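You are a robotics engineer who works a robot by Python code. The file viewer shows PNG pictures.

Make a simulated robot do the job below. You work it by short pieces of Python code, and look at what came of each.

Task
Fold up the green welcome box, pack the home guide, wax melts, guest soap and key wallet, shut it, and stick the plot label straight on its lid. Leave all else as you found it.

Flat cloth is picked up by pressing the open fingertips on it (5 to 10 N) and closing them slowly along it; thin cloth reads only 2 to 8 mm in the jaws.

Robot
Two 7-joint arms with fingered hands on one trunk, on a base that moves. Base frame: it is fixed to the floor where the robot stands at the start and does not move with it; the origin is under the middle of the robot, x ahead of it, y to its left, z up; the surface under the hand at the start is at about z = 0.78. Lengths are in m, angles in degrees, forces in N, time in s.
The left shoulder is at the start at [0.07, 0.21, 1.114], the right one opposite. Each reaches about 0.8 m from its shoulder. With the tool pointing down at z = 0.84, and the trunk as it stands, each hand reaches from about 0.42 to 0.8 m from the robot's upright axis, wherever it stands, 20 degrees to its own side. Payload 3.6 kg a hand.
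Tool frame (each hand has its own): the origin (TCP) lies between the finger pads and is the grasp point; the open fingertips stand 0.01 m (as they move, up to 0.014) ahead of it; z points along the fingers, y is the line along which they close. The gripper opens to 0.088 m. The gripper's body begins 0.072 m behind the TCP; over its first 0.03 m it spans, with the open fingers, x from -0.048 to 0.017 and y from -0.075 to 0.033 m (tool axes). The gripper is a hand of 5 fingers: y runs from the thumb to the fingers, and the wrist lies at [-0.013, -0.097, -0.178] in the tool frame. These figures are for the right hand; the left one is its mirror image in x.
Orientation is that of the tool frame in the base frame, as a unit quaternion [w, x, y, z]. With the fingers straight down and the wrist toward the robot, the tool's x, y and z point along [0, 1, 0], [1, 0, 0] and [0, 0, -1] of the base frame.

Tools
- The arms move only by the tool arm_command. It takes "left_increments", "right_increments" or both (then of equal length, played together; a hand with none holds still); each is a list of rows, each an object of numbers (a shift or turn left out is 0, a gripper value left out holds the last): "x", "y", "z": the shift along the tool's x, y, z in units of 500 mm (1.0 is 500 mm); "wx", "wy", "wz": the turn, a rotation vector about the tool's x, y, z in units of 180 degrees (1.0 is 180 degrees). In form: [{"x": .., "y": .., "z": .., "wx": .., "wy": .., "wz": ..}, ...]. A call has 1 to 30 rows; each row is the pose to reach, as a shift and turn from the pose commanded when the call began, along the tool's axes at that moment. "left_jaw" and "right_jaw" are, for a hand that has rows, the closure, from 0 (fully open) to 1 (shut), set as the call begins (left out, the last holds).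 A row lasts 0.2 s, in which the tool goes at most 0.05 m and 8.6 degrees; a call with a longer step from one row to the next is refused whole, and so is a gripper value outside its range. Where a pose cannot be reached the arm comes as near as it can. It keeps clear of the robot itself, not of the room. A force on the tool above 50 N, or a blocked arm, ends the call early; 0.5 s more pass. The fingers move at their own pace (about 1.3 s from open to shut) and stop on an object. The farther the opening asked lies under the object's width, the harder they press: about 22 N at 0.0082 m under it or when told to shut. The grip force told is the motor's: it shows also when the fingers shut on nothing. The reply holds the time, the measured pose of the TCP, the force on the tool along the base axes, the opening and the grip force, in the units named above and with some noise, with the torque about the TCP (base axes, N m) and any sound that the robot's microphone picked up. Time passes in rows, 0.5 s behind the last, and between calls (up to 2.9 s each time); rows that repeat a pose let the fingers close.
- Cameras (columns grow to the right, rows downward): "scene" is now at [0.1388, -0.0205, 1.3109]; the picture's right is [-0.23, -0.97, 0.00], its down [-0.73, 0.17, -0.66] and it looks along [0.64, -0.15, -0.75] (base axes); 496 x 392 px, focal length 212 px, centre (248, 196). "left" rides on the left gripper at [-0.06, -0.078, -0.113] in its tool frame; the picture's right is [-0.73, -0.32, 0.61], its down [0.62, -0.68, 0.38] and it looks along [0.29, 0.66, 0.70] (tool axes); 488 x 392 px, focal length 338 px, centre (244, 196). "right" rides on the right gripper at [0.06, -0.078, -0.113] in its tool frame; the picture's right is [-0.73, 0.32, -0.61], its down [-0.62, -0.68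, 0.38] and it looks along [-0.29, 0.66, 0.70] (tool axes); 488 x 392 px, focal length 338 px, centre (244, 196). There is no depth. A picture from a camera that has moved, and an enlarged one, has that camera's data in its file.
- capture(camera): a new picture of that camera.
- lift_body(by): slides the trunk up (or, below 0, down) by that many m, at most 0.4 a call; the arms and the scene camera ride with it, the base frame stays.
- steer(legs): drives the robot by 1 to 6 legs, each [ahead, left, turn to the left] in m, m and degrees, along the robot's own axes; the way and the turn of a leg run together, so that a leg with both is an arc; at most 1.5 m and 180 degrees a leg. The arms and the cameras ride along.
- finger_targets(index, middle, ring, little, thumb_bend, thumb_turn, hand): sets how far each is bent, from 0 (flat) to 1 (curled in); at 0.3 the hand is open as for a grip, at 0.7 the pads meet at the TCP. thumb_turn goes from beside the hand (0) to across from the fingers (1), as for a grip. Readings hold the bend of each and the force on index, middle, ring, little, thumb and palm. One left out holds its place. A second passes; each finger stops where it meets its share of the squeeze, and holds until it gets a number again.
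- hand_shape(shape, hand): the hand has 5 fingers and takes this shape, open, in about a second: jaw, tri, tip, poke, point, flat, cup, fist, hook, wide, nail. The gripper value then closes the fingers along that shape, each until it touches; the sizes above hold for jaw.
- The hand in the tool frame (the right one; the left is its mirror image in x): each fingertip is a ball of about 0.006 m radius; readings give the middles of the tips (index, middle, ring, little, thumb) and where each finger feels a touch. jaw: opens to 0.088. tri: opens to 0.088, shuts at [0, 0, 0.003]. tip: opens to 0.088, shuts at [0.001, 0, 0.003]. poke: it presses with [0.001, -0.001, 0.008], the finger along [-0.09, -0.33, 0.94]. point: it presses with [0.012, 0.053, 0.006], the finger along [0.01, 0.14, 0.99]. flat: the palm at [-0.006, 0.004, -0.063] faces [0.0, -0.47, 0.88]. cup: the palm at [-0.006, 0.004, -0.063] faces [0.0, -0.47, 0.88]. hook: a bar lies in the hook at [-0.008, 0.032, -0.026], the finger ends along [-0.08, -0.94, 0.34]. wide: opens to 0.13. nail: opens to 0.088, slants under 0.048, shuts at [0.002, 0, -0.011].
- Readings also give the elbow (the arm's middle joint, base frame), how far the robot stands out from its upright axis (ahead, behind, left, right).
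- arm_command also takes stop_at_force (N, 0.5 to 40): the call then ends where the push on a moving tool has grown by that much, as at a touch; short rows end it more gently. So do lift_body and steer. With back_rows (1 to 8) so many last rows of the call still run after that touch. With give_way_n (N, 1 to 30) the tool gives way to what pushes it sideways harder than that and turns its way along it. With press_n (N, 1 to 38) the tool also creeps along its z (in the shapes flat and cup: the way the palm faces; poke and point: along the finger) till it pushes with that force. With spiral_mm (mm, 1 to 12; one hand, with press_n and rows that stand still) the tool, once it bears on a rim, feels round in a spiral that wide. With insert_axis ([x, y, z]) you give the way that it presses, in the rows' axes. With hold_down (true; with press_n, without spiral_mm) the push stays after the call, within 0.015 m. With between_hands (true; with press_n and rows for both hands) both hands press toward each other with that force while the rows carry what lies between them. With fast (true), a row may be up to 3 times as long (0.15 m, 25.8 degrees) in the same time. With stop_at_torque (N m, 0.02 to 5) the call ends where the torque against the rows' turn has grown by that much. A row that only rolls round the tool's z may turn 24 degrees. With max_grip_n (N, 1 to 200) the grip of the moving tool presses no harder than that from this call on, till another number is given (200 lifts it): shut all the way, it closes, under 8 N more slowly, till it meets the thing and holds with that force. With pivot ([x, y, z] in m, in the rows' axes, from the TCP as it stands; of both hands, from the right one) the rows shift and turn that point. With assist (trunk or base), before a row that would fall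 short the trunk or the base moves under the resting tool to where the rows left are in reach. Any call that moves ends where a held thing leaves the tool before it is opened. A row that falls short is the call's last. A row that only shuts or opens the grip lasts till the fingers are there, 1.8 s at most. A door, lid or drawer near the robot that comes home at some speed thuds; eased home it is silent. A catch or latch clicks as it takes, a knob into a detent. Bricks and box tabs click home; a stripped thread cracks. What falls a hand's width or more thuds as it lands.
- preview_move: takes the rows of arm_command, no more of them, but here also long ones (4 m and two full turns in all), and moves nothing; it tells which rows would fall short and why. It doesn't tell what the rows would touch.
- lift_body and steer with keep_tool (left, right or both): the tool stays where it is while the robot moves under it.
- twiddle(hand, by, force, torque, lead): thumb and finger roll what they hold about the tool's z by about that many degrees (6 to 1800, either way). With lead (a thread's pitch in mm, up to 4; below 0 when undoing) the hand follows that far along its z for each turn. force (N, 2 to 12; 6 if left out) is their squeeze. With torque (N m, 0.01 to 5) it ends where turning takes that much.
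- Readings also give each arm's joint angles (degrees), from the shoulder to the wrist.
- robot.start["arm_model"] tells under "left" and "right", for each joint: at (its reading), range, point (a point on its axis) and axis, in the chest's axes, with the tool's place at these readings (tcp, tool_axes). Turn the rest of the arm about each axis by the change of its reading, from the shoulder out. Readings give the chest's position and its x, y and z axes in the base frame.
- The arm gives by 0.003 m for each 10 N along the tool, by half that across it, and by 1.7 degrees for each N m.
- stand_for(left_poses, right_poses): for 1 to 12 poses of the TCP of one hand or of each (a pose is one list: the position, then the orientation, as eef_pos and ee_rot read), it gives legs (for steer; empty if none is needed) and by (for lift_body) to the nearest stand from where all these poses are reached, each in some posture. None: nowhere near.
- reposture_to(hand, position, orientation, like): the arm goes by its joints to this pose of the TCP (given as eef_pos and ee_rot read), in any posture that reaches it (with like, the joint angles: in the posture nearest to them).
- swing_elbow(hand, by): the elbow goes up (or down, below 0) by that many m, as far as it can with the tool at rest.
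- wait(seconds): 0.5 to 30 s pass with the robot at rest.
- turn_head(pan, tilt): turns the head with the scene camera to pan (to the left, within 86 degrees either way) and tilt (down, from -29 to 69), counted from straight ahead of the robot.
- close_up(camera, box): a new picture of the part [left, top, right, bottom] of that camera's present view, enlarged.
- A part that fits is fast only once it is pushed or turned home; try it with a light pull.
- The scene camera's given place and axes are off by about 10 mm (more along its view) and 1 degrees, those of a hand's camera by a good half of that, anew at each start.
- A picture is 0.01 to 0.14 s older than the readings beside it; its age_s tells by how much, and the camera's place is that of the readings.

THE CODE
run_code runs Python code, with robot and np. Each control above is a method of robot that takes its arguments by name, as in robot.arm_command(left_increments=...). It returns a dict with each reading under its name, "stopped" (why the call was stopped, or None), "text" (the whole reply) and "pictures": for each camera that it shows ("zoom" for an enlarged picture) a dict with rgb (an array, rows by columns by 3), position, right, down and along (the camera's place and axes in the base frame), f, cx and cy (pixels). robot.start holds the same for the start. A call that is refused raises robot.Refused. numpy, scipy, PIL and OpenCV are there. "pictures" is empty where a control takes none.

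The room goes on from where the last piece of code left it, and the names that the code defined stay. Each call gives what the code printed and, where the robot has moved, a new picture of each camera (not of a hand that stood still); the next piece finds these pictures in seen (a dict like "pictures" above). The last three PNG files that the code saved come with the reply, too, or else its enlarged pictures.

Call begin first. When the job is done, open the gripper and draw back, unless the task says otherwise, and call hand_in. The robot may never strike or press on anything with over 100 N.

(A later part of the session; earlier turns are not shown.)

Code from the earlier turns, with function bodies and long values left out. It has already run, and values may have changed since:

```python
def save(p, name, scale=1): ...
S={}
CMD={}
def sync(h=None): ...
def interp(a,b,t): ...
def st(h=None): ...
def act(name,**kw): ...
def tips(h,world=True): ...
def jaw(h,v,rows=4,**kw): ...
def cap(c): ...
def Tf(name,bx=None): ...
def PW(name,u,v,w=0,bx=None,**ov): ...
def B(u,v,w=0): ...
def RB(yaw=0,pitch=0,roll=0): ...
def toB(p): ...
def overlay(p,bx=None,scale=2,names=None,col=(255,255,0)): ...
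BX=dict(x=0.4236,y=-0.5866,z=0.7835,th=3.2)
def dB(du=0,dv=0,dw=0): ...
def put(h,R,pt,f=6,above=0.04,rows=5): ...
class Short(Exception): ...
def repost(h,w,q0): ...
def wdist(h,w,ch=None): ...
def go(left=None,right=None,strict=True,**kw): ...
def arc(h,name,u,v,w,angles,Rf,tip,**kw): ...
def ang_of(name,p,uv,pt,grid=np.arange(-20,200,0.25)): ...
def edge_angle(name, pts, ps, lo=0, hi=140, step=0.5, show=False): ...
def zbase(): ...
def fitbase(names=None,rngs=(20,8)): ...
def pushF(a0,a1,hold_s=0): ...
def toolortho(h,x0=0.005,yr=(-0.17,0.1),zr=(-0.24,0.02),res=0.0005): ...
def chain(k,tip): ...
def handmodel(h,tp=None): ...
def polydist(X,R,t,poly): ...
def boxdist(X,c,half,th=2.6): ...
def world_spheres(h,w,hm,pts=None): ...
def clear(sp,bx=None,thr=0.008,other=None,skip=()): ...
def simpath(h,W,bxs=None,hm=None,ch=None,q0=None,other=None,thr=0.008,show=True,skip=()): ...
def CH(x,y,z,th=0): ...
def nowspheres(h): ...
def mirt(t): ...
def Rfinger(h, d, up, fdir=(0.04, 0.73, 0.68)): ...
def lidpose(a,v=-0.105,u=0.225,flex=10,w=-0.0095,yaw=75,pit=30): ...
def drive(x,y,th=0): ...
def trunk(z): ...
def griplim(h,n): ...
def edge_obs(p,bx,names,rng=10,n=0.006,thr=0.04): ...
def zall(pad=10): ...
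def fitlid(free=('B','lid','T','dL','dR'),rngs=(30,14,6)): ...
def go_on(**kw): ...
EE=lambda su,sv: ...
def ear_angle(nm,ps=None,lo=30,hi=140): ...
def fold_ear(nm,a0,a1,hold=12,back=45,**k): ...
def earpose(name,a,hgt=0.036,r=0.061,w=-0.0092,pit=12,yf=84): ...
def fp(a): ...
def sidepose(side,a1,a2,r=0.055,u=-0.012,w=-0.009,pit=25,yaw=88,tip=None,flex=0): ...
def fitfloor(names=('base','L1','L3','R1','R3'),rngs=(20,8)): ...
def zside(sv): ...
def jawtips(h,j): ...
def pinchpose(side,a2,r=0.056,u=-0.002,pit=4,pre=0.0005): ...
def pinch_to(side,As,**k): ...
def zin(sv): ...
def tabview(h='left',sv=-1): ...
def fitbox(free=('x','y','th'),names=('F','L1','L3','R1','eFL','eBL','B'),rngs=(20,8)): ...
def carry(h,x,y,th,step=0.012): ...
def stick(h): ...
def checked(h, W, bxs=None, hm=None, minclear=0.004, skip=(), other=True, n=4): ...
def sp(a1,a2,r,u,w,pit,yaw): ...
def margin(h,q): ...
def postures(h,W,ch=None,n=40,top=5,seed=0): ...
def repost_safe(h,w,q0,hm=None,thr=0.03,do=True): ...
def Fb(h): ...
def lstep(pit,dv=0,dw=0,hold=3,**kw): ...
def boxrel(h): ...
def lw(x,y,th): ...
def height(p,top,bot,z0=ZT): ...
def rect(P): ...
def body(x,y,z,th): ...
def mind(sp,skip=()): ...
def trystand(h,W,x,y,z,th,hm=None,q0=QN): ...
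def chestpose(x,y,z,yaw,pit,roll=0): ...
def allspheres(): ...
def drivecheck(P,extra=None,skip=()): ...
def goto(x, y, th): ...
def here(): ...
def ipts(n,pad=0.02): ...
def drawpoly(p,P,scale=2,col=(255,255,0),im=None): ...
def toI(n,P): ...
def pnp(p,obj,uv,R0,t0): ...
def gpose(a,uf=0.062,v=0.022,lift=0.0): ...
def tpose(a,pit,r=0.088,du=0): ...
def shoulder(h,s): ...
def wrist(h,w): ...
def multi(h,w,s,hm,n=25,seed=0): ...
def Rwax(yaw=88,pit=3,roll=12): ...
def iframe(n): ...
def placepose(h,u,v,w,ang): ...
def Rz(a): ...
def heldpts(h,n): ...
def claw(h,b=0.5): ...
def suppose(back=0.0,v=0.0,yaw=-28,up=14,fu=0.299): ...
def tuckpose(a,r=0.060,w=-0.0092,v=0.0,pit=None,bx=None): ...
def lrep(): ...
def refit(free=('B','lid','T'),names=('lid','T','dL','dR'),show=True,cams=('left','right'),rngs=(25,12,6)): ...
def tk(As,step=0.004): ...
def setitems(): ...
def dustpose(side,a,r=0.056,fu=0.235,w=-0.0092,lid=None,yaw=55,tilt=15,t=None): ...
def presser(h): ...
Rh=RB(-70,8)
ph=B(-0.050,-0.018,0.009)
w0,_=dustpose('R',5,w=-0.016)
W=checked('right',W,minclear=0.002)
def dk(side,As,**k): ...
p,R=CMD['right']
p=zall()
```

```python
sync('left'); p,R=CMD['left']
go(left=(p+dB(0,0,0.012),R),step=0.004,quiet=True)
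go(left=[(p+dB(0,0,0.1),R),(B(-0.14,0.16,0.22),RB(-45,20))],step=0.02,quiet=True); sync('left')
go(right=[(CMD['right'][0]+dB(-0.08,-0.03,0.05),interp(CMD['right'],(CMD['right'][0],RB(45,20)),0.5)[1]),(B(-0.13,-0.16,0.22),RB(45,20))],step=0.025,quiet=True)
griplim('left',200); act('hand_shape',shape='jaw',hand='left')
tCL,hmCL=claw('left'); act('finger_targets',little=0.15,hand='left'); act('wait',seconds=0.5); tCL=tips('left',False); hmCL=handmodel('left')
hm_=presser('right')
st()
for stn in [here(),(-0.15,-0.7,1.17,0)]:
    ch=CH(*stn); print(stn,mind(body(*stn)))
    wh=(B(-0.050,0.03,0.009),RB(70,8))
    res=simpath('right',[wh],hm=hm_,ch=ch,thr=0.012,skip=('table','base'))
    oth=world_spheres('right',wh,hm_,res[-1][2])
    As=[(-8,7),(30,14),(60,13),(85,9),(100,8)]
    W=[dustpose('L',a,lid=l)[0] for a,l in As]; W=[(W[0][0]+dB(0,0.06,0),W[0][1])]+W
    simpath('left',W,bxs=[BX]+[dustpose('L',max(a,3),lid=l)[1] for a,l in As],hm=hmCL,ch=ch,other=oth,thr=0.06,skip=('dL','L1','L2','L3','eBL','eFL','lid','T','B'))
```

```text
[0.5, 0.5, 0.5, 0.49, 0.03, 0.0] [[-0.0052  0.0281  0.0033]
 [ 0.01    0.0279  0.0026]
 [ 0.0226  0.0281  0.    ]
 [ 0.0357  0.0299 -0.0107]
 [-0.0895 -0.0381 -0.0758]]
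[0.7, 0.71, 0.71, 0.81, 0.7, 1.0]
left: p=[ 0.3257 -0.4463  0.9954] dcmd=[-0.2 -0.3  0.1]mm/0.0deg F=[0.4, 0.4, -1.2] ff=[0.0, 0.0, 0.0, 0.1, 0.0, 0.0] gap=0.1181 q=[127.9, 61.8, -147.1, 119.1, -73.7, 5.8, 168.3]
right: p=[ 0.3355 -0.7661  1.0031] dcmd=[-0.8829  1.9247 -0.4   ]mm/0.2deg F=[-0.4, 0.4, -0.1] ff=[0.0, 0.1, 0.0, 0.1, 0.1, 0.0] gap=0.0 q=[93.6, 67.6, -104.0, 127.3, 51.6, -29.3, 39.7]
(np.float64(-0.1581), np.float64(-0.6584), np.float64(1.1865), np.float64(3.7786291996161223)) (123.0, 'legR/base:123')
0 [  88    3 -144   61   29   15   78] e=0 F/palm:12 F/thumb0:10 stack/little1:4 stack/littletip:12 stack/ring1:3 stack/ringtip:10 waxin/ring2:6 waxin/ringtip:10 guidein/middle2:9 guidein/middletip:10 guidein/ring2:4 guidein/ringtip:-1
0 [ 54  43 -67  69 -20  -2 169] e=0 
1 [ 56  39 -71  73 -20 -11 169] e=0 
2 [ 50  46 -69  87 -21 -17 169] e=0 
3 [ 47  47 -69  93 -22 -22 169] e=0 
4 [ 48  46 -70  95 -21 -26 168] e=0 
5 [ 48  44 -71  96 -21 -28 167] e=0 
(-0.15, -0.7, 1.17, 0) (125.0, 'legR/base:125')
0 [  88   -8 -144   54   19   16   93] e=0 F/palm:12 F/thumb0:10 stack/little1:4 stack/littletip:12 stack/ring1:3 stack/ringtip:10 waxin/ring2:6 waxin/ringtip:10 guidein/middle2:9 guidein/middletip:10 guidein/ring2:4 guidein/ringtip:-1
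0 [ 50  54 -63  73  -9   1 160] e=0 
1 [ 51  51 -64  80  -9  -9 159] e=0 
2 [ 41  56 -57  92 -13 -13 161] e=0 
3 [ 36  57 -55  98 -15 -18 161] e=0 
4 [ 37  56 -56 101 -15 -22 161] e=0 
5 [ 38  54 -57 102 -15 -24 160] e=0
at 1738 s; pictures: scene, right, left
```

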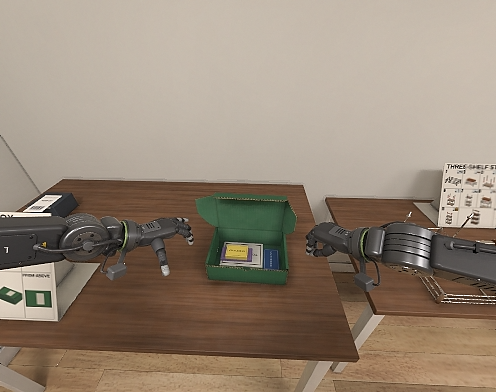

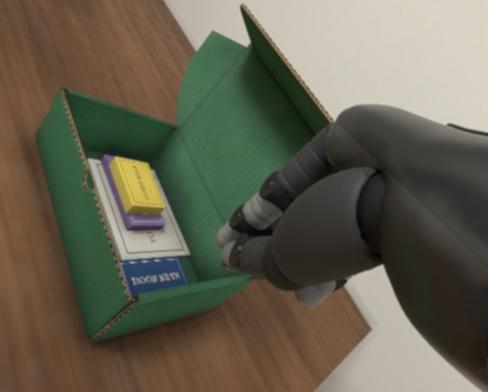

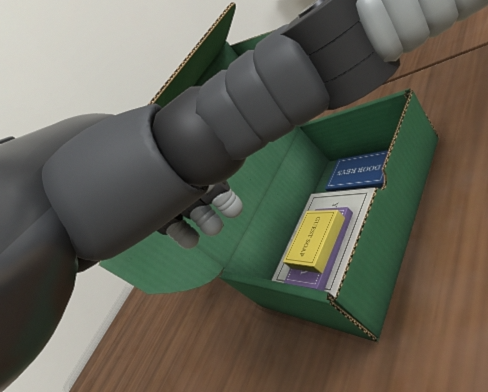

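```python
stn=(-0.13,-0.635,1.16,0)
ok=drivecheck([(-0.13,-0.635,1.187,3.8),(-0.13,-0.635,1.187,0),stn]); 
ch=CH(*stn)
wh=(B(-0.052,0.02,0.009),RB(62,6))
res=simpath('right',[wh],hm=hm_,ch=ch,thr=0.012,skip=('table','base'))
oth=world_spheres('right',wh,hm_,res[-1][2])
W=[dustpose('L',a,lid=l)[0] for a,l in As]; W=[(W[0][0]+dB(-0.06,0.07,0.03),W[0][1]),(W[0][0]+dB(0,0.06,0),W[0][1])]+W
simpath('left',W,bxs=[BX]*2+[dustpose('L',max(a,3),lid=l)[1] for a,l in As],hm=hmCL,ch=ch,other=oth,thr=0.08,skip=('dL','L1','L2','L3','eBL','eFL','lid','T','B'),q0=[38,45,-45,85,0,-20,130])
```

```text
[-0.13  -0.635  1.187  3.8  ] (93.0, 'dR/Rring2:93') (99.0, 'legR/base:99')
[-0.13  -0.635  1.187  0.   ] (61.0, 'T/Llittletip:61') (100.0, 'legR/base:100')
[-0.13  -0.635  1.16   0.   ] (62.0, 'T/Llittletip:62') (107.0, 'legR/base:107')
0 [  89   12 -129   78   94   -8    5] e=0 F/palm:10 F/thumb0:5 stack/little1:7 stack/ring1:4 waxin/ring2:8 guidein/middle2:11 guidein/ring2:5 guidein/ringtip:2
0 [ 31  61 -42 105  10 -19 137] e=0 
1 [ 41  51 -51  87  13 -13 131] e=0 
2 [ 39  43 -47  90   8 -21 130] e=0 
3 [ 29  47 -42 101   2 -25 133] e=0 
4 [ 25  46 -40 107  -2 -29 134] e=0 
5 [ 25  43 -40 109  -3 -32 134] e=0 F/palm:75
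6 [ 25  41 -41 109  -4 -34 133] e=0 F/palm:68 F/ring_:77
at 1738 s; pictures: none, as the robot has not moved
```

```python
goto(-0.13,-0.635,0); act('lift_body',by=-0.025)
w=(B(-0.09,0.27,0.22),W[0][1])
ok=repost_safe('left',w,[31,61,-42,105,10,-19,137],hm=hmCL,thr=0.03)
print(ok); st()
```

```text
at [-0.1313 -0.6359  1.1856] 0.0
[-27.  79.   8. 123. -12. -15. 167.] 0.0 [-0.0616 -0.1235  1.0998]
range [ 0.3506 -0.5406  0.9723] [ 0.3777 -0.3379  1.0089] []
left: p=[ 0.3739 -0.3383  1.0041] dcmd=[0. 0. 0.]mm/0.0deg F=[-0.2, -1.4, 0.2] ff=[0.0, 0.1, 0.0, 0.1, 0.0, 0.1] gap=0.1184 q=[-27.2, 78.1, 8.8, 123.7, -8.1, -14.6, 162.1]
True
left: p=[ 0.3739 -0.3383  1.0041] dcmd=[0. 0. 0.]mm/0.0deg F=[-0.2, -1.4, 0.2] ff=[0.0, 0.1, 0.0, 0.1, 0.0, 0.1] gap=0.1184 q=[-27.2, 78.1, 8.8, 123.7, -8.1, -14.6, 162.1]
right: p=[ 0.3568 -0.7738  0.9772] dcmd=[0. 0. 0.]mm/0.0deg F=[-0.9, 0.9, -0.6] ff=[0.1, 0.1, 0.0, 0.0, 0.0, 0.0] gap=0.0 q=[93.4, 67.4, -103.9, 127.1, 51.6, -29.2, 39.7]
at 1746 s; pictures: scene, right, left
```

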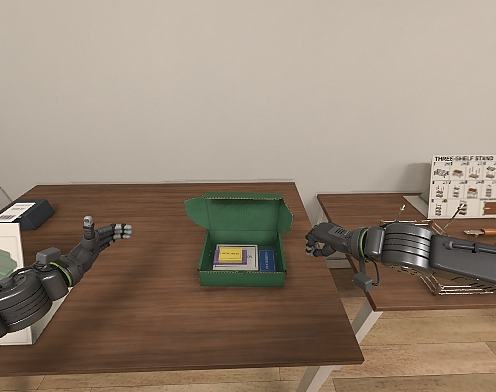

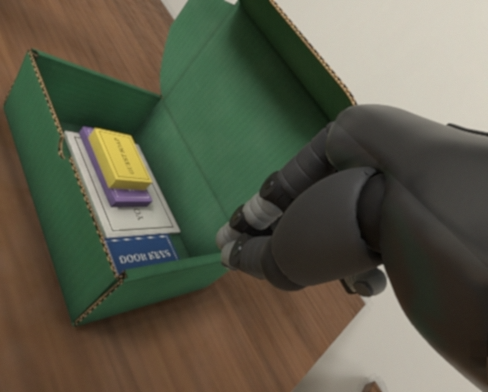

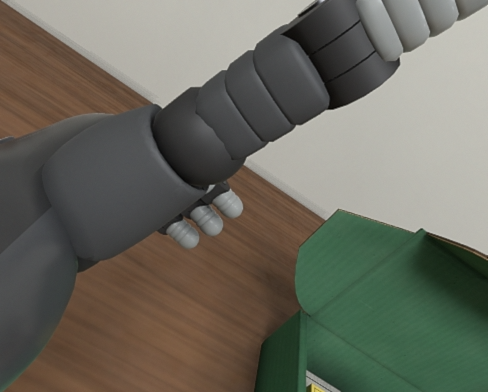

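```python
refit(('lid','T','dL','dR'),show=False)
setitems()
W=[dustpose('L',a,lid=l)[0] for a,l in As]; W=[(W[0][0]+dB(-0.06,0.07,0.03),W[0][1]),(W[0][0]+dB(0,0.06,0),W[0][1])]+W
simpath('left',W,thr=0.08,skip=('dL','L1','L2','L3','eBL','eFL','lid','T','B'))
Rh=RB(66,6); ph=B(-0.050,0.015,0.009)
Wr=checked('right',[(ph+dB(-0.04,-0.06,0.16),RB(55,12)),(ph+dB(0,0,0.09),Rh),(ph+dB(0,0,0.003),Rh)],minclear=0.001,skip=('base','table'))
go(right=Wr[:2],step=0.02,quiet=True)
put('right',Rh,ph,f=18,above=0.05)
w0,_=dustpose('L',-4,w=-0.016)
Wl=checked('left',[(w0[0]+dB(-0.06,0.07,0.03),w0[1]),(w0[0]+dB(0,0.06,0.0),w0[1]),w0],minclear=0.002)
go(left=Wl,step=0.02,astep=6,hold=1)
p=zall(); save(overlay(p),'a.png',1)
```

```text
fit 179 pts, med 0.67 {'x': 0.4657, 'y': -0.6059, 'th': 0.3}
fit 250 pts, med 0.27 {'lid': 7.5, 'T': 61.3, 'dL': 3.1, 'dR': 64.1}
0 [ 33  63 -46 104   7 -18 142] e=0 
1 [ 43  52 -53  87   9 -12 136] e=0 
2 [ 41  45 -50  90   5 -21 135] e=0 
3 [ 31  48 -45 101  -1 -25 138] e=0 
4 [ 27  48 -43 107  -4 -28 139] e=0 
5 [ 27  45 -43 109  -6 -32 139] e=0 F/palm:75
6 [ 27  43 -44 109  -7 -34 138] e=0 F/palm:68 F/ring_:77
  > stopped in row 6 (right hand): the force on the tool changed by as much as was asked; the commanded pose now lies on the row's line, as far along as the tool got
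  > []
right: p=[ 0.4168 -0.5902  0.7931] dcmd=[0. 0. 0.]mm/0.0deg F=[-0.3, 1.0, 19.2] ff=[0.0, 0.0, 11.3, 0.0, 17.3, 0.0] gap=0.0 q=[76.8, 18.4, -108.4, 75.4, 91.6, -22.4, -12.9]
left: p=[ 0.5426 -0.4527  0.9485] dcmd=[-0.3549 -0.5911 -0.0428]mm/0.2deg F=[-0.4, 0.0, -0.7] ff=[0.0, 0.1, 0.1, 0.0, 0.1, 0.1] gap=0.1185 q=[38.8, 42.8, -46.5, 89.7, 8.9, -20.9, 128.3]
at 1757 s; pictures: scene, right, left, a.png
```

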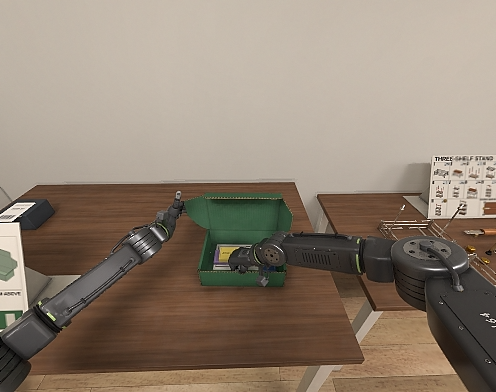

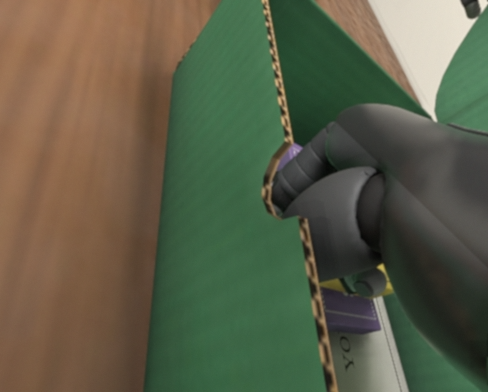

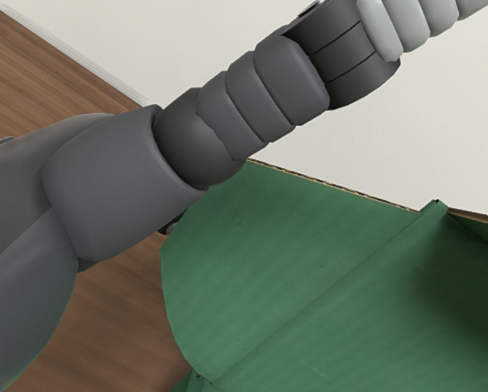

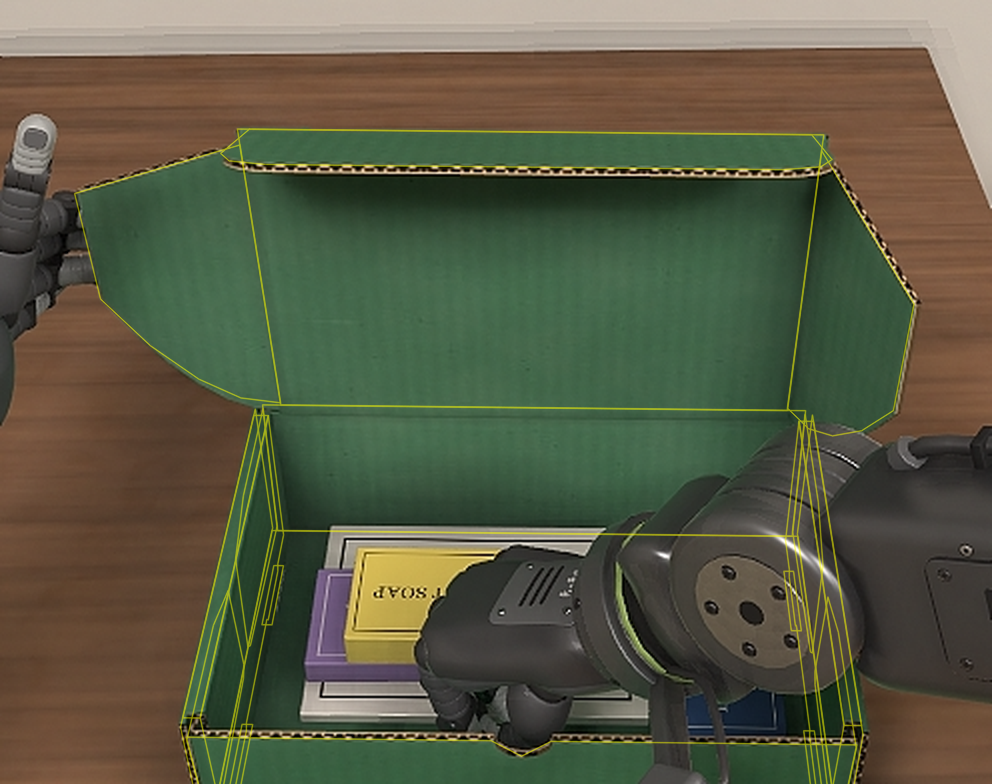

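```python
dk('L',[(3,8),(13,12),(23,15),(34,17),(46,17),(60,16)])
BX.update(dL=55,lid=17); refit(('lid','T','dR','dL'),cams=('left',),show=False)
p=zall(); save(overlay(p),'a.png',1); save(overlay(cap('left'),names=['lid','T','dL','L2']),'b.png',1)
```

```text
3 8 [-0.3 -0.2 -0.4] [0.1, 0.0, 0.3, 0.0, 0.0, 0.0] [0.0866 0.1693 0.1538]
13 12 [ 2.2 -0.6  0.3] [0.1, 0.1, 1.4, 0.1, 0.0, 0.1] [0.072  0.1712 0.1516]
23 15 [ 2.1  0.7 -0.2] [0.0, 0.0, 1.9, 0.1, 0.0, 0.1] [0.0593 0.1706 0.1488]
34 17 [ 1.1  2.5 -1.6] [0.0, 0.1, 2.6, 0.1, 0.0, 0.0] [0.0468 0.1667 0.1447]
46 17 [ 1.4  1.  -0.3] [0.1, 0.9, 0.6, 0.0, 0.0, 0.0] [0.0364 0.1603 0.1446]
60 16 [1.  1.9 0. ] [0.3, 0.4, 1.2, 0.1, 0.0, 0.0] [0.0333 0.1521 0.1425]
fit 153 pts, med 0.27 {'x': 0.4655, 'y': -0.6056, 'th': 0.4}
fit 204 pts, med 0.27 {'lid': 12.7, 'T': 61.3, 'dR': 63.5, 'dL': 59.4}
at 1766 s; pictures: scene, left, a.png, b.png
```

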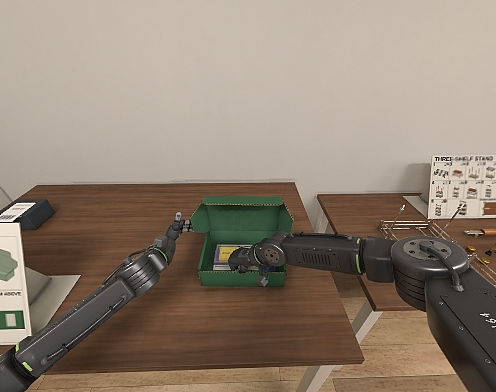

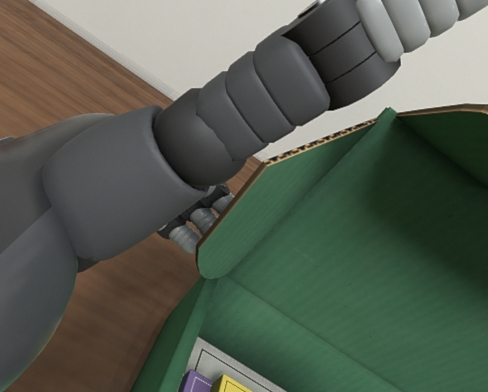

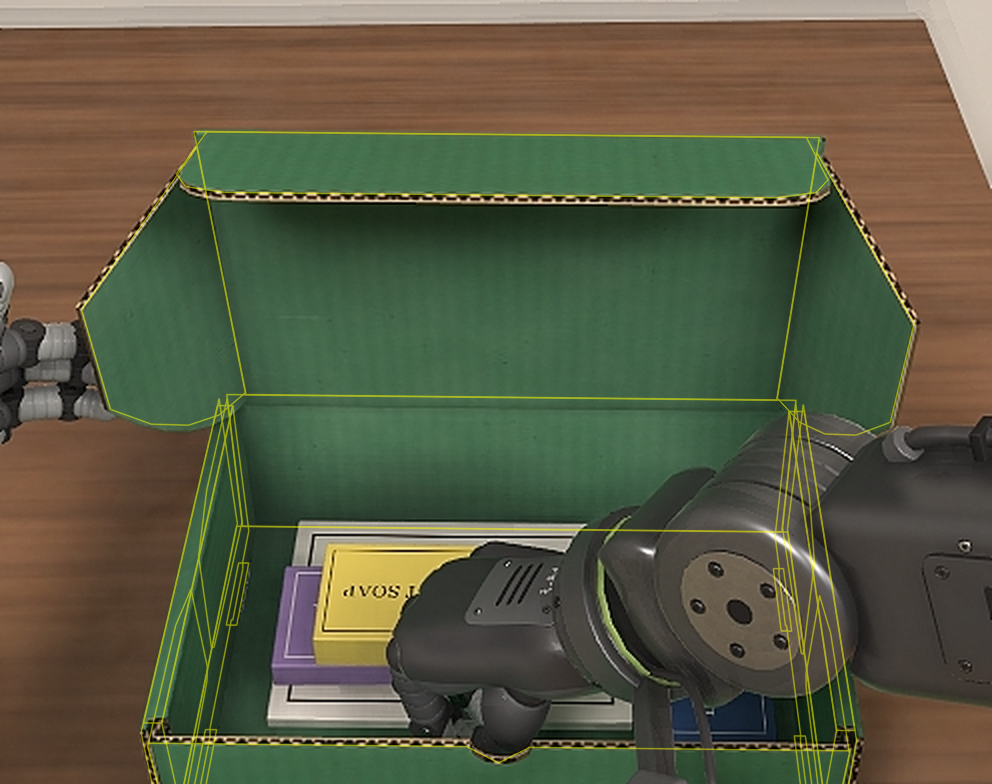

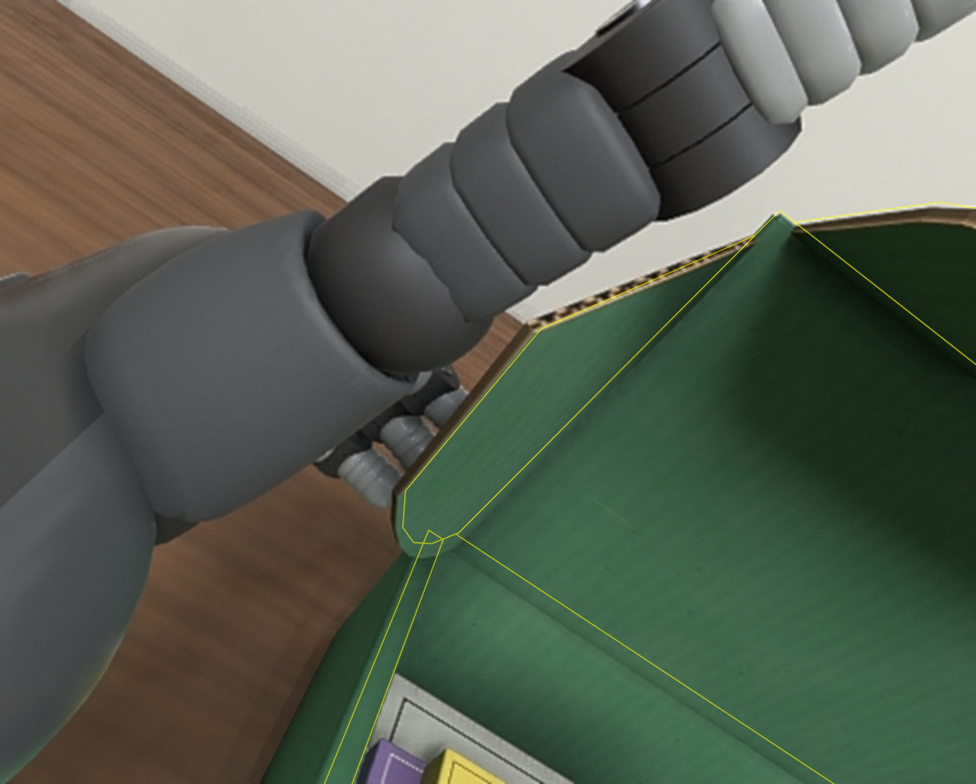

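```python
dk('L',[(72,11),(84,9),(93,8),(99,7)])
BX.update(dL=98,lid=9); refit(('lid','T','dL'),cams=('left',),show=False)
p=zall(); save(overlay(p),'a.png',1)
go_on(left=[dustpose('L',a,lid=7)[0] for a in(90,75,60,45)],step=0.008,hold=1,quiet=True)
p,R=CMD['left']; go_on(left=(p+dB(-0.02,0.04,0.0),R),step=0.01,hold=2,quiet=True)
BX.update(dL=66,lid=8); refit(('lid','T','dL','dR'),cams=('left',),show=False)
p=zall(); save(overlay(p),'b.png',1); save(overlay(cap('left'),names=['lid','T','dL','L2']),'c.png',1)
```

```text
72 11 [ 1.9  2.2 -1.3] [1.8, 0.0, 0.1, 0.1, 0.1, 0.0] [0.0282 0.141  0.1449]
84 9 [-0.2  1.3  0.7] [1.6, 0.1, 0.0, 0.1, 0.0, 0.0] [0.029  0.1288 0.1468]
93 8 [-0.7  2.3  1. ] [0.1, 1.5, 0.0, 0.1, 0.1, 0.0] [0.0235 0.1196 0.1464]
99 7 [ 0.2  1.5 -1. ] [2.8, 0.0, 0.0, 0.1, 0.0, 0.0] [0.0253 0.1171 0.1501]
fit 156 pts, med 0.26 {'x': 0.4656, 'y': -0.6057, 'th': 0.3}
fit 214 pts, med 0.3 {'lid': 5.9, 'T': 61.3, 'dL': 97.1}
fit 152 pts, med 0.25 {'x': 0.4656, 'y': -0.6058, 'th': 0.4}
fit 185 pts, med 0.25 {'lid': 5.7, 'T': 61.0, 'dL': 64.4, 'dR': 63.5}
at 1775 s; pictures: scene, left, a.png, b.png, c.png
```

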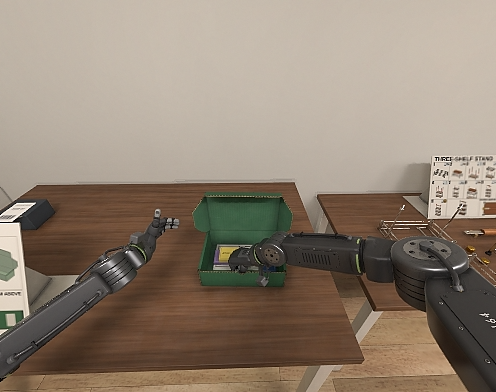

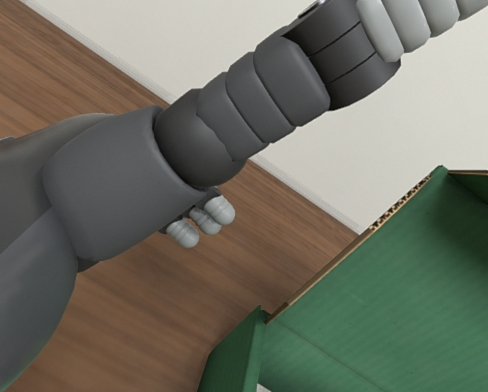

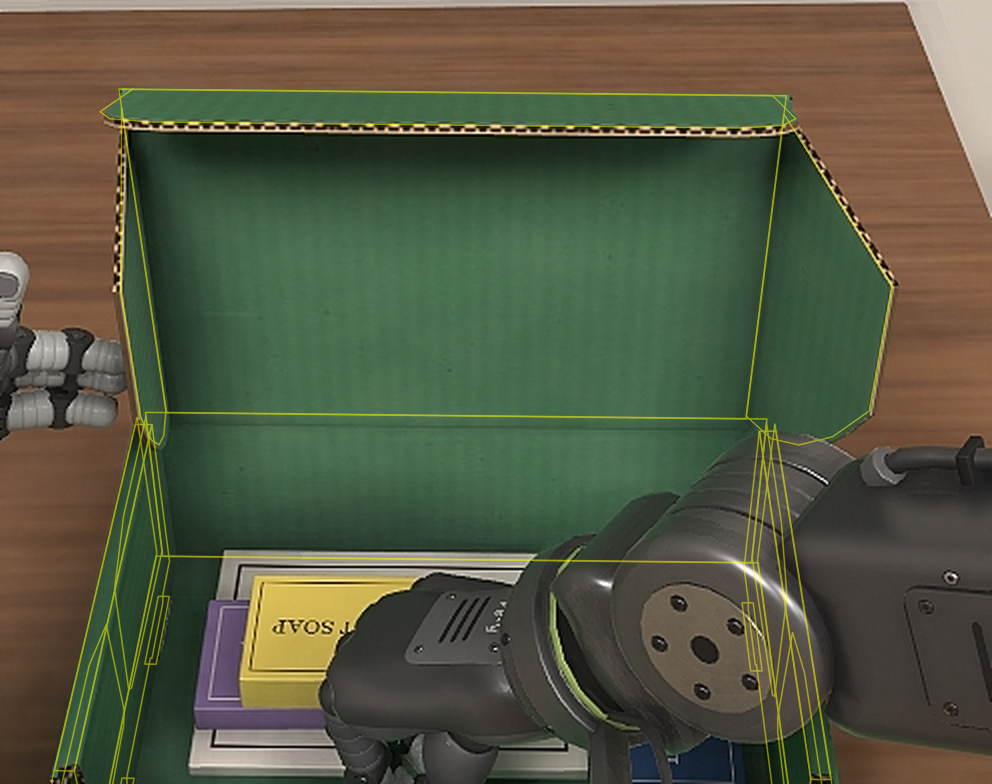

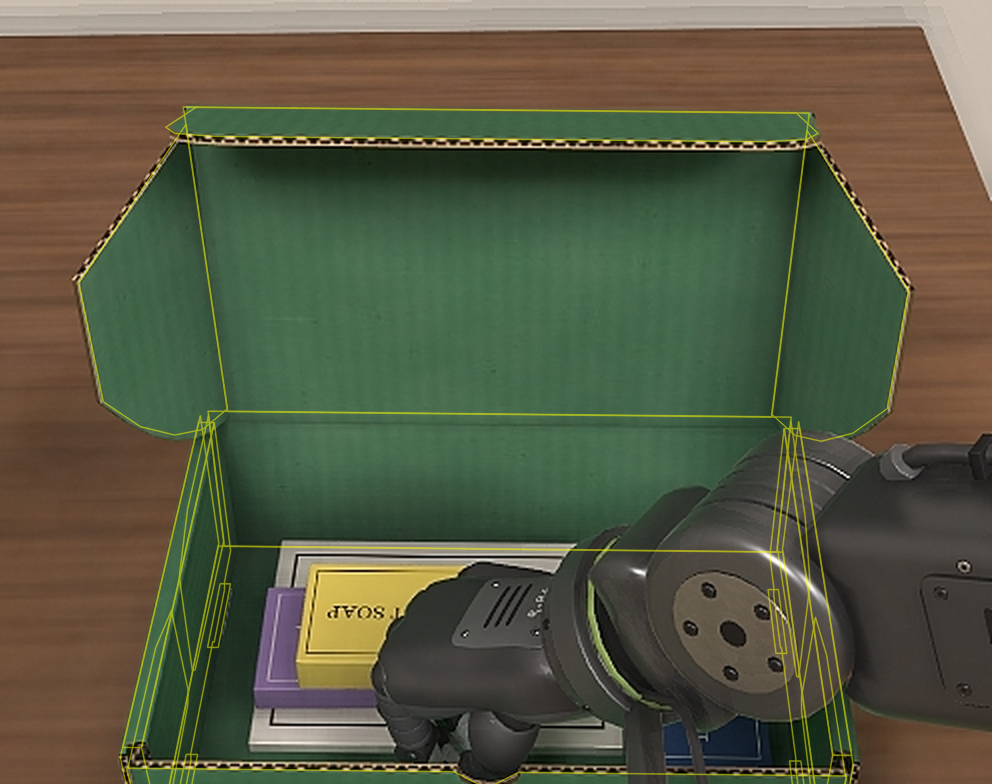

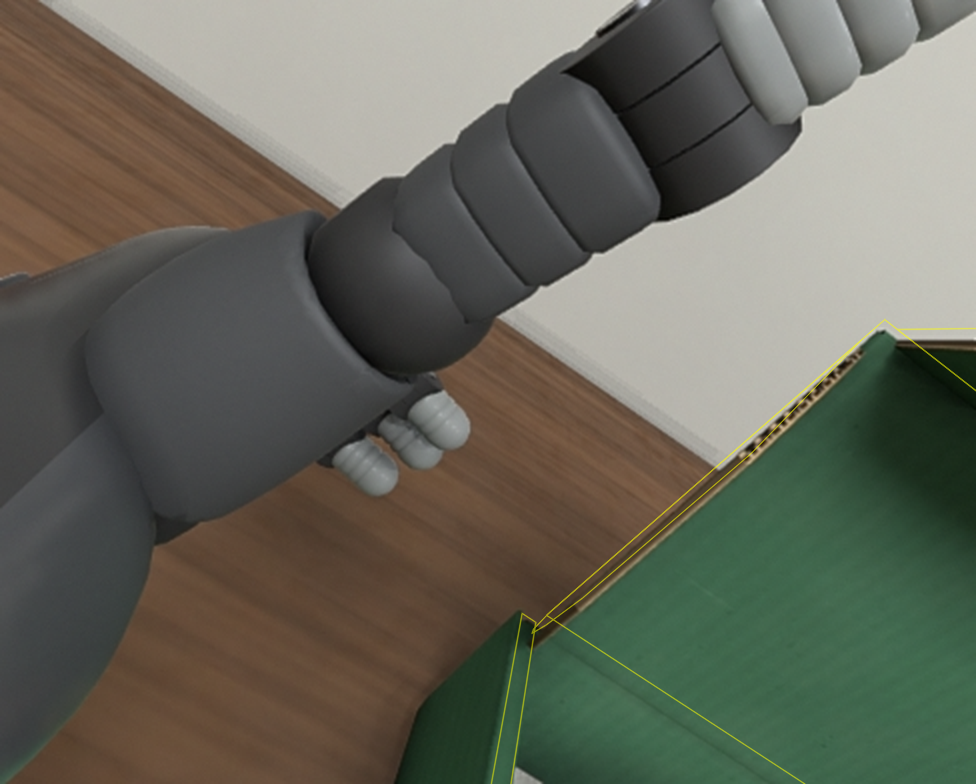

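```python
sync('right'); p,R=CMD['right']
go(right=(p+dB(0,0,0.012),R),step=0.004,quiet=True)
go(right=[(p+dB(0,0,0.1),R),(B(-0.12,-0.2,0.24),RB(55,25))],step=0.02,quiet=True); sync('right')
griplim('right',200); act('hand_shape',shape='jaw',hand='right'); jaw('right',0.29,rows=6)
act('finger_targets',middle=0.12,ring=0.12,little=0.12,hand='right'); act('wait',seconds=1.0)
tE=tips('right',False); hmE=handmodel('right'); print(tE,S['right_bend'])
refit(('B','lid','T','dL','dR'),show=False)
def frame2(a,b,ta,tb,zhint):
    # tool pose with tool points ta,tb along the line a->b (b matched), tool z towards zhint
    def fr(d,z):
        d=d/np.linalg.norm(d); z=z-d*(z@d); z/=np.linalg.norm(z); return np.stack([np.cross(d,z),d,z],1)
    R=fr(b-a,np.array(zhint,float))@fr(tb-ta,np.array([0,0,1.])).T
    return (b-R@tb,R)
def entry(lid,dR=95,T=69,up=0.0,out=0.0,zn=-0.4):
    bx=dict(BX,lid=lid,T=T,dR=dR); Rl,_=Tf('lid',bx)
    b=PW('T',0.319+0.016,-0.085,-0.0087,bx=bx); a=PW('dR',0.275,-(0.1147+0.042),-0.0094,bx=dict(bx,dR=95))
    w=frame2(a,b,tE[4],tE[0],Rl@[-0.5,0.8,zn])
    return (w[0]+Rl@[up,-out,0],w[1]),bx
print(np.linalg.norm(tE[0]-tE[4]))
for zn in(-0.1,-0.5,-0.9):
    L=[6,20,35,48,60]
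    simpath('right',[entry(l,zn=zn)[0] for l in L],bxs=[entry(l)[1] for l in L],hm=hmE,thr=0.012); print([round(wdist('right',entry(l,zn=zn)[0]),3) for l in L])
```

```text
[[ 0.0047  0.0376  0.0024]
 [-0.0095  0.075  -0.0058]
 [-0.0252  0.0715 -0.0103]
 [-0.0404  0.0564 -0.0217]
 [ 0.     -0.038   0.0018]] [0.42, 0.12, 0.12, 0.15, 0.34, 0.99]
fit 182 pts, med 0.62 {'x': 0.4656, 'y': -0.6073, 'th': 0.3}
fit 323 pts, med 0.65 {'B': 90.6, 'lid': -0.4, 'T': 63.1, 'dL': 63.4, 'dR': 66.0}
0.07574833331499777
0 [ 60  34 -62  63 161 -47 -82] e=0 lid/indextip:12 T/index2:5 T/indextip:0 dR/thumb2:8 dR/thumbtip:1
1 [ 50  37 -54  73 161 -46 -99] e=0 lid/indextip:12 T/index2:5 T/indextip:0 dR/thumb2:8 dR/thumbtip:1
2 [  40   37  -47   77  161  -50 -117] e=0 lid/indextip:12 T/index2:5 T/indextip:0 dR/thumb2:8 dR/thumbtip:1
3 [  34   35  -42   76  160  -57 -133] e=0 lid/indextip:12 T/index2:5 T/indextip:0 dR/thumb2:8 dR/thumbtip:1
4 [  30   32  -40   71  158  -65 -148] e=0 R1/thumb2:11 R1/thumbtip:11 R2/thumb2:10 R2/thumbtip:9 R3/thumbtip:11 lid/indextip:12 T/index2:5 T/indextip:0 dR/thumb2:8 dR/thumbtip:1
[np.float64(0.54), np.float64(0.516), np.float64(0.504), np.float64(0.507), np.float64(0.521)]
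0 [ 47  38 -48  85 135 -22 -74] e=0 lid/indextip:12 T/index2:4 T/indextip:0 dR/thumb2:7 dR/thumbtip:1
1 [ 31  34 -33  91 136 -26 -96] e=0 lid/indextip:12 T/index2:4 T/indextip:0 dR/thumb2:7 dR/thumbtip:1
2 [  19   25  -21   90  137  -39 -119] e=0 lid/indextip:12 T/index2:4 T/indextip:0 dR/thumb2:7 dR/thumbtip:1
3 [  15   18  -14   85  139  -53 -138] e=0 lid/indextip:12 T/index2:4 T/indextip:0 dR/thumb2:7 dR/thumbtip:1
4 [  15   13  -11   75  141  -68 -154] e=0 R1/thumb2:9 R1/thumbtip:11 R2/thumb2:8 R2/thumbtip:9 R3/thumb2:11 R3/thumbtip:11 lid/indextip:12 T/index2:4 T/indextip:0 dR/thumb2:7 dR/thumbtip:1 table/cam:-2 table/wrist:8
[np.float64(0.481), np.float64(0.462), np.float64(0.463), np.float64(0.482), np.float64(0.511)]
0 [  80   47 -101   96  105   23  -29] e=0 lid/indextip:12 T/index2:4 T/indextip:0 dR/thumb2:5 dR/thumbtip:1
1 [  73   48 -102   99   93   38  -33] e=0 lid/indextip:12 T/index2:4 T/indextip:0 dR/thumb2:5 dR/thumbtip:1
2 [  66   46 -104   95   79   55  -37] e=0 lid/indextip:12 T/index2:4 T/indextip:0 dR/thumb2:5 dR/thumbtip:1
3 [  60   42 -106   86   69   68  -40] e=0 lid/indextip:12 T/index2:4 T/indextip:0 dR/thumb2:5 dR/thumbtip:1
4 [ 50  36 -97  73  54  78 -41] e=0 F/thumb1:12 eFR/thumb1:8 R1/thumb1:5 R1/thumbtip:11 R2/thumb1:4 R2/thumbtip:9 R3/thumb2:9 R3/thumbtip:11 lid/indextip:12 T/index2:4 T/indextip:0 dR/thumb2:5 dR/thumbtip:1 table/cam:-21 table/fore:3 table/wrist:-23 legR/wrist:8
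[np.float64(0.445), np.float64(0.433), np.float64(0.446), np.float64(0.476), np.float64(0.516)]
at 1787 s; pictures: scene, right, 1661_zoom.png, 1663_zoom.png
```

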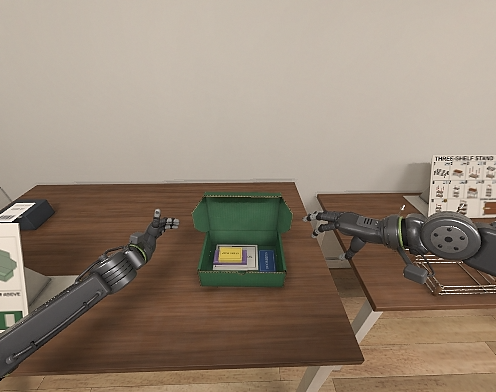

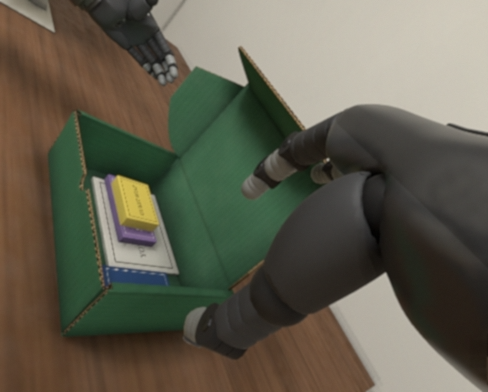

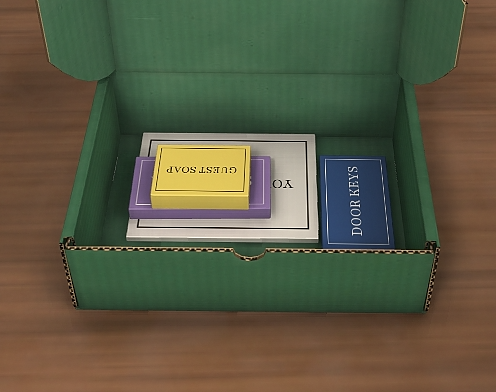

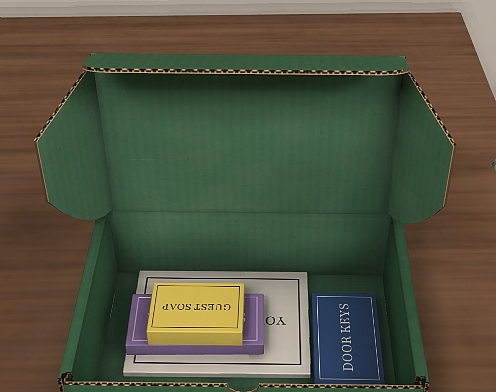

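```python
BX.update(B=89.0,lid=2.5); refit(('lid','T','dL','dR'),show=False,cams=('left',))
L0=BX['lid']
def zn(l): return -0.42+0.33*max(l,0)/57
def ent(l,**k): return entry(l,zn=zn(l),**k)
L=[L0,15,30,45,57]
W=[ent(L0,up=0.05,out=0.08)[0],ent(L0,up=0.016,out=0.035)[0]]+[ent(l)[0] for l in L]
simpath('right',W,bxs=[BX]*2+[ent(l)[1] for l in L],hm=hmE,thr=0.012)
Wl=[dustpose('L',a,r=0.046,fu=0.258,lid=l)[0] for a,l in((45,L0),(96,L0),(96,15),(96,30),(96,40))]
simpath('left',Wl,bxs=[BX]+[dict(BX,dL=96,dR=95,lid=l,T=69) for l in(L0,15,30,40)],thr=0.012)
W=checked('right',W[:2],minclear=0.004)
go(right=W,step=0.02,astep=6,hold=1)
go(left=[(Wl[0][0]+dB(0,0.02,0),Wl[0][1]),Wl[0]],step=0.015,hold=1)
p=zall(); save(overlay(p),'a.png',1); save(overlay(cap('right'),names=['lid','T','dR','R2']),'b.png',1)
```

```text
fit 183 pts, med 0.73 {'x': 0.4657, 'y': -0.6064, 'th': 0.3}
fit 191 pts, med 0.23 {'lid': 1.9, 'T': 62.2, 'dL': 64.2, 'dR': 64.7}
0 [ 66  48 -65  75 158 -34 -75] e=0 
1 [ 63  43 -65  76 157 -29 -78] e=0 dR/thumbtip:10
2 [ 61  40 -66  76 157 -25 -80] e=0 lid/indextip:12 T/index2:4 T/indextip:0 dR/thumb2:7 dR/thumbtip:1
3 [ 49  40 -53  81 158 -30 -96] e=0 lid/indextip:12 T/index2:4 T/indextip:0 dR/thumb2:7 dR/thumbtip:1
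4 [  38   37  -44   82  158  -40 -113] e=0 lid/indextip:12 T/index2:5 T/indextip:0 dR/thumb2:8 dR/thumbtip:1
5 [  33   34  -39   78  157  -52 -128] e=0 lid/indextip:12 T/index2:5 T/indextip:0 dR/thumb2:8 dR/thumbtip:1
6 [  31   31  -38   73  155  -63 -140] e=0 lid/indextip:12 T/index2:5 T/indextip:0 dR/thumb2:8 dR/thumbtip:1
0 [ 34  47 -44 104   5 -30 133] e=0 
1 [ 31  44 -43 110   0 -36 134] e=0 dL/index2:6 dL/indextip:-1 dL/middle2:8 dL/middletip:1 dL/ringtip:6
2 [ 26  44 -42 113  -4 -36 136] e=0 dL/index2:5 dL/indextip:-1 dL/middle2:8 dL/middletip:1 dL/ringtip:7
3 [ 20  44 -40 115  -9 -35 138] e=0 dL/index2:5 dL/indextip:-1 dL/middle2:8 dL/middletip:1 dL/ringtip:7
4 [ 16  44 -39 114 -13 -33 139] e=0 dL/index2:5 dL/indextip:-1 dL/middle2:8 dL/middletip:1 dL/ringtip:7
right: p=[ 0.5198 -0.7455  1.0239] dcmd=[-0.4862  1.2381  1.7107]mm/0.4deg F=[-0.4, 0.5, -0.2] ff=[0.0, 0.0, 0.0, 0.1, 0.0, 0.1] gap=0.0595 q=[54.3, 40.2, -50.2, 77.2, 138.2, -32.0, -65.7]
left: p=[ 0.4992 -0.4687  0.97  ] dcmd=[ 2.1002 -0.1943 -0.0812]mm/0.2deg F=[-0.2, 0.5, 0.0] ff=[0.0, 0.0, 0.0, 0.1, 0.1, 0.1] gap=0.1196 q=[32.6, 46.6, -42.5, 104.8, 5.5, -30.1, 131.7]
at 1793 s; pictures: scene, right, left, a.png, b.png
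```

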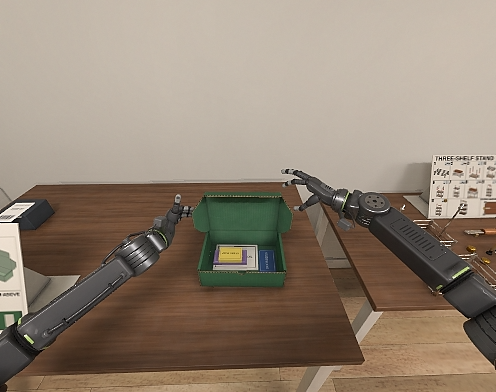

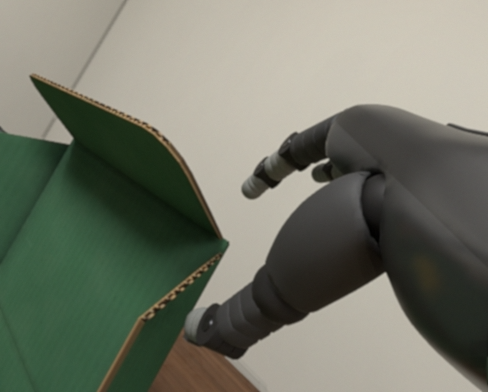

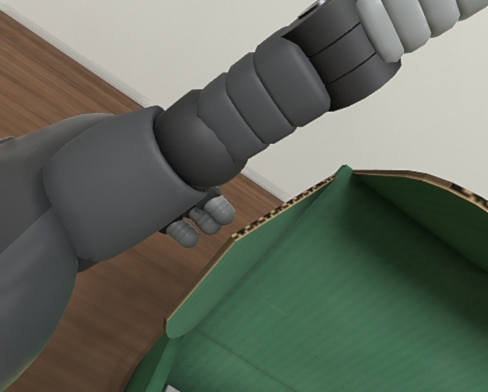

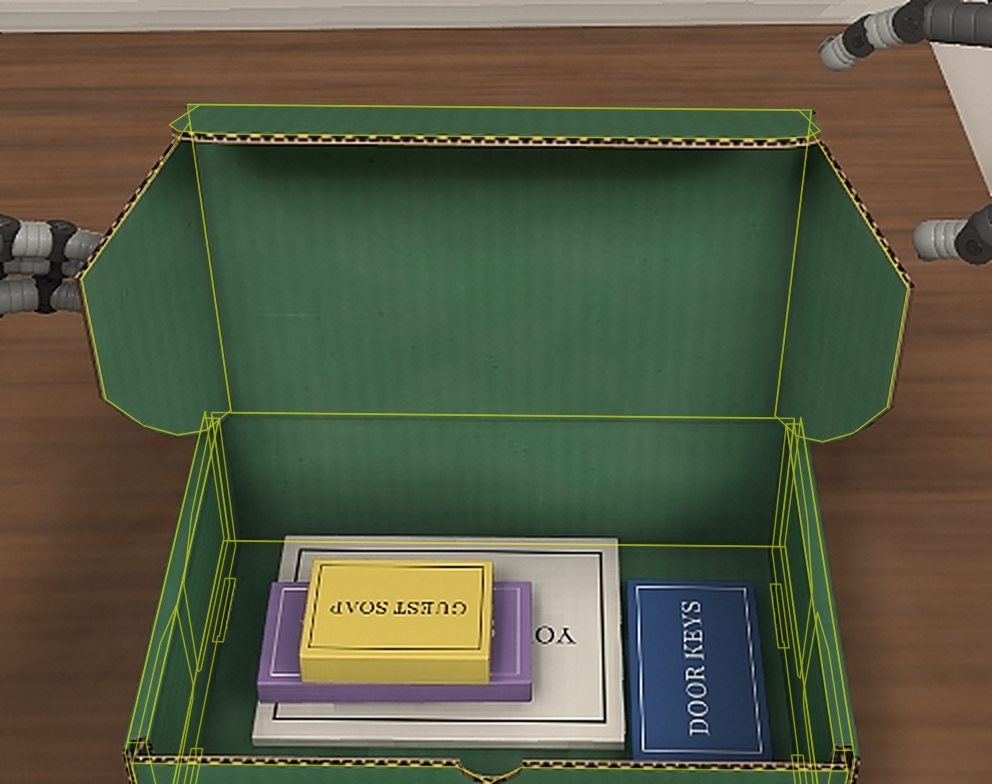

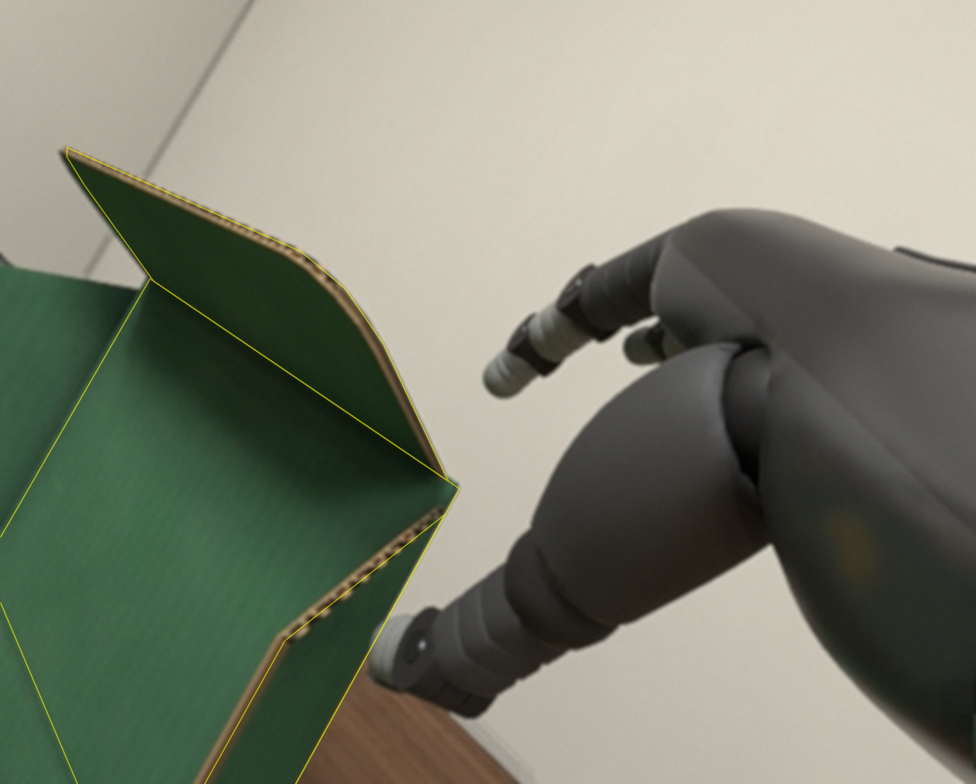

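```python
def lw_(a,l): return dustpose('L',a,r=0.046,fu=0.256,lid=l)[0]
def rep2(tag): print(tag,'R',np.round(Fb('right'),1),S['right_finger forces'],'L',np.round(Fb('left'),1),S['left_finger forces'])
go_on(right=[ent(L0,up=0.007,out=0.024)[0],ent(L0,up=0.006,out=0.012)[0],ent(L0,up=0.005,out=-0.001)[0]],left=[lw_(62,L0),lw_(79,L0),lw_(96,L0)],step=0.004,hold=2,quiet=True); rep2(0)
BX.update(dL=95,dR=95); refit(('lid','T','dL','dR'))
```

```text
0 R [-1.7 -1.6  1. ] [0.0, 0.1, 0.0, 0.1, 1.9, 0.1] L [0.7 2.7 0.9] [2.3, 0.1, 0.0, 0.0, 0.0, 0.0]
fit 186 pts, med 0.76 {'x': 0.4656, 'y': -0.6072, 'th': 0.3}
fit 264 pts, med 0.47 {'lid': 2.0, 'T': 62.7, 'dL': 93.5, 'dR': 93.5}
at 1796 s; pictures: scene, right, left, a.png, b.png, c.png
```

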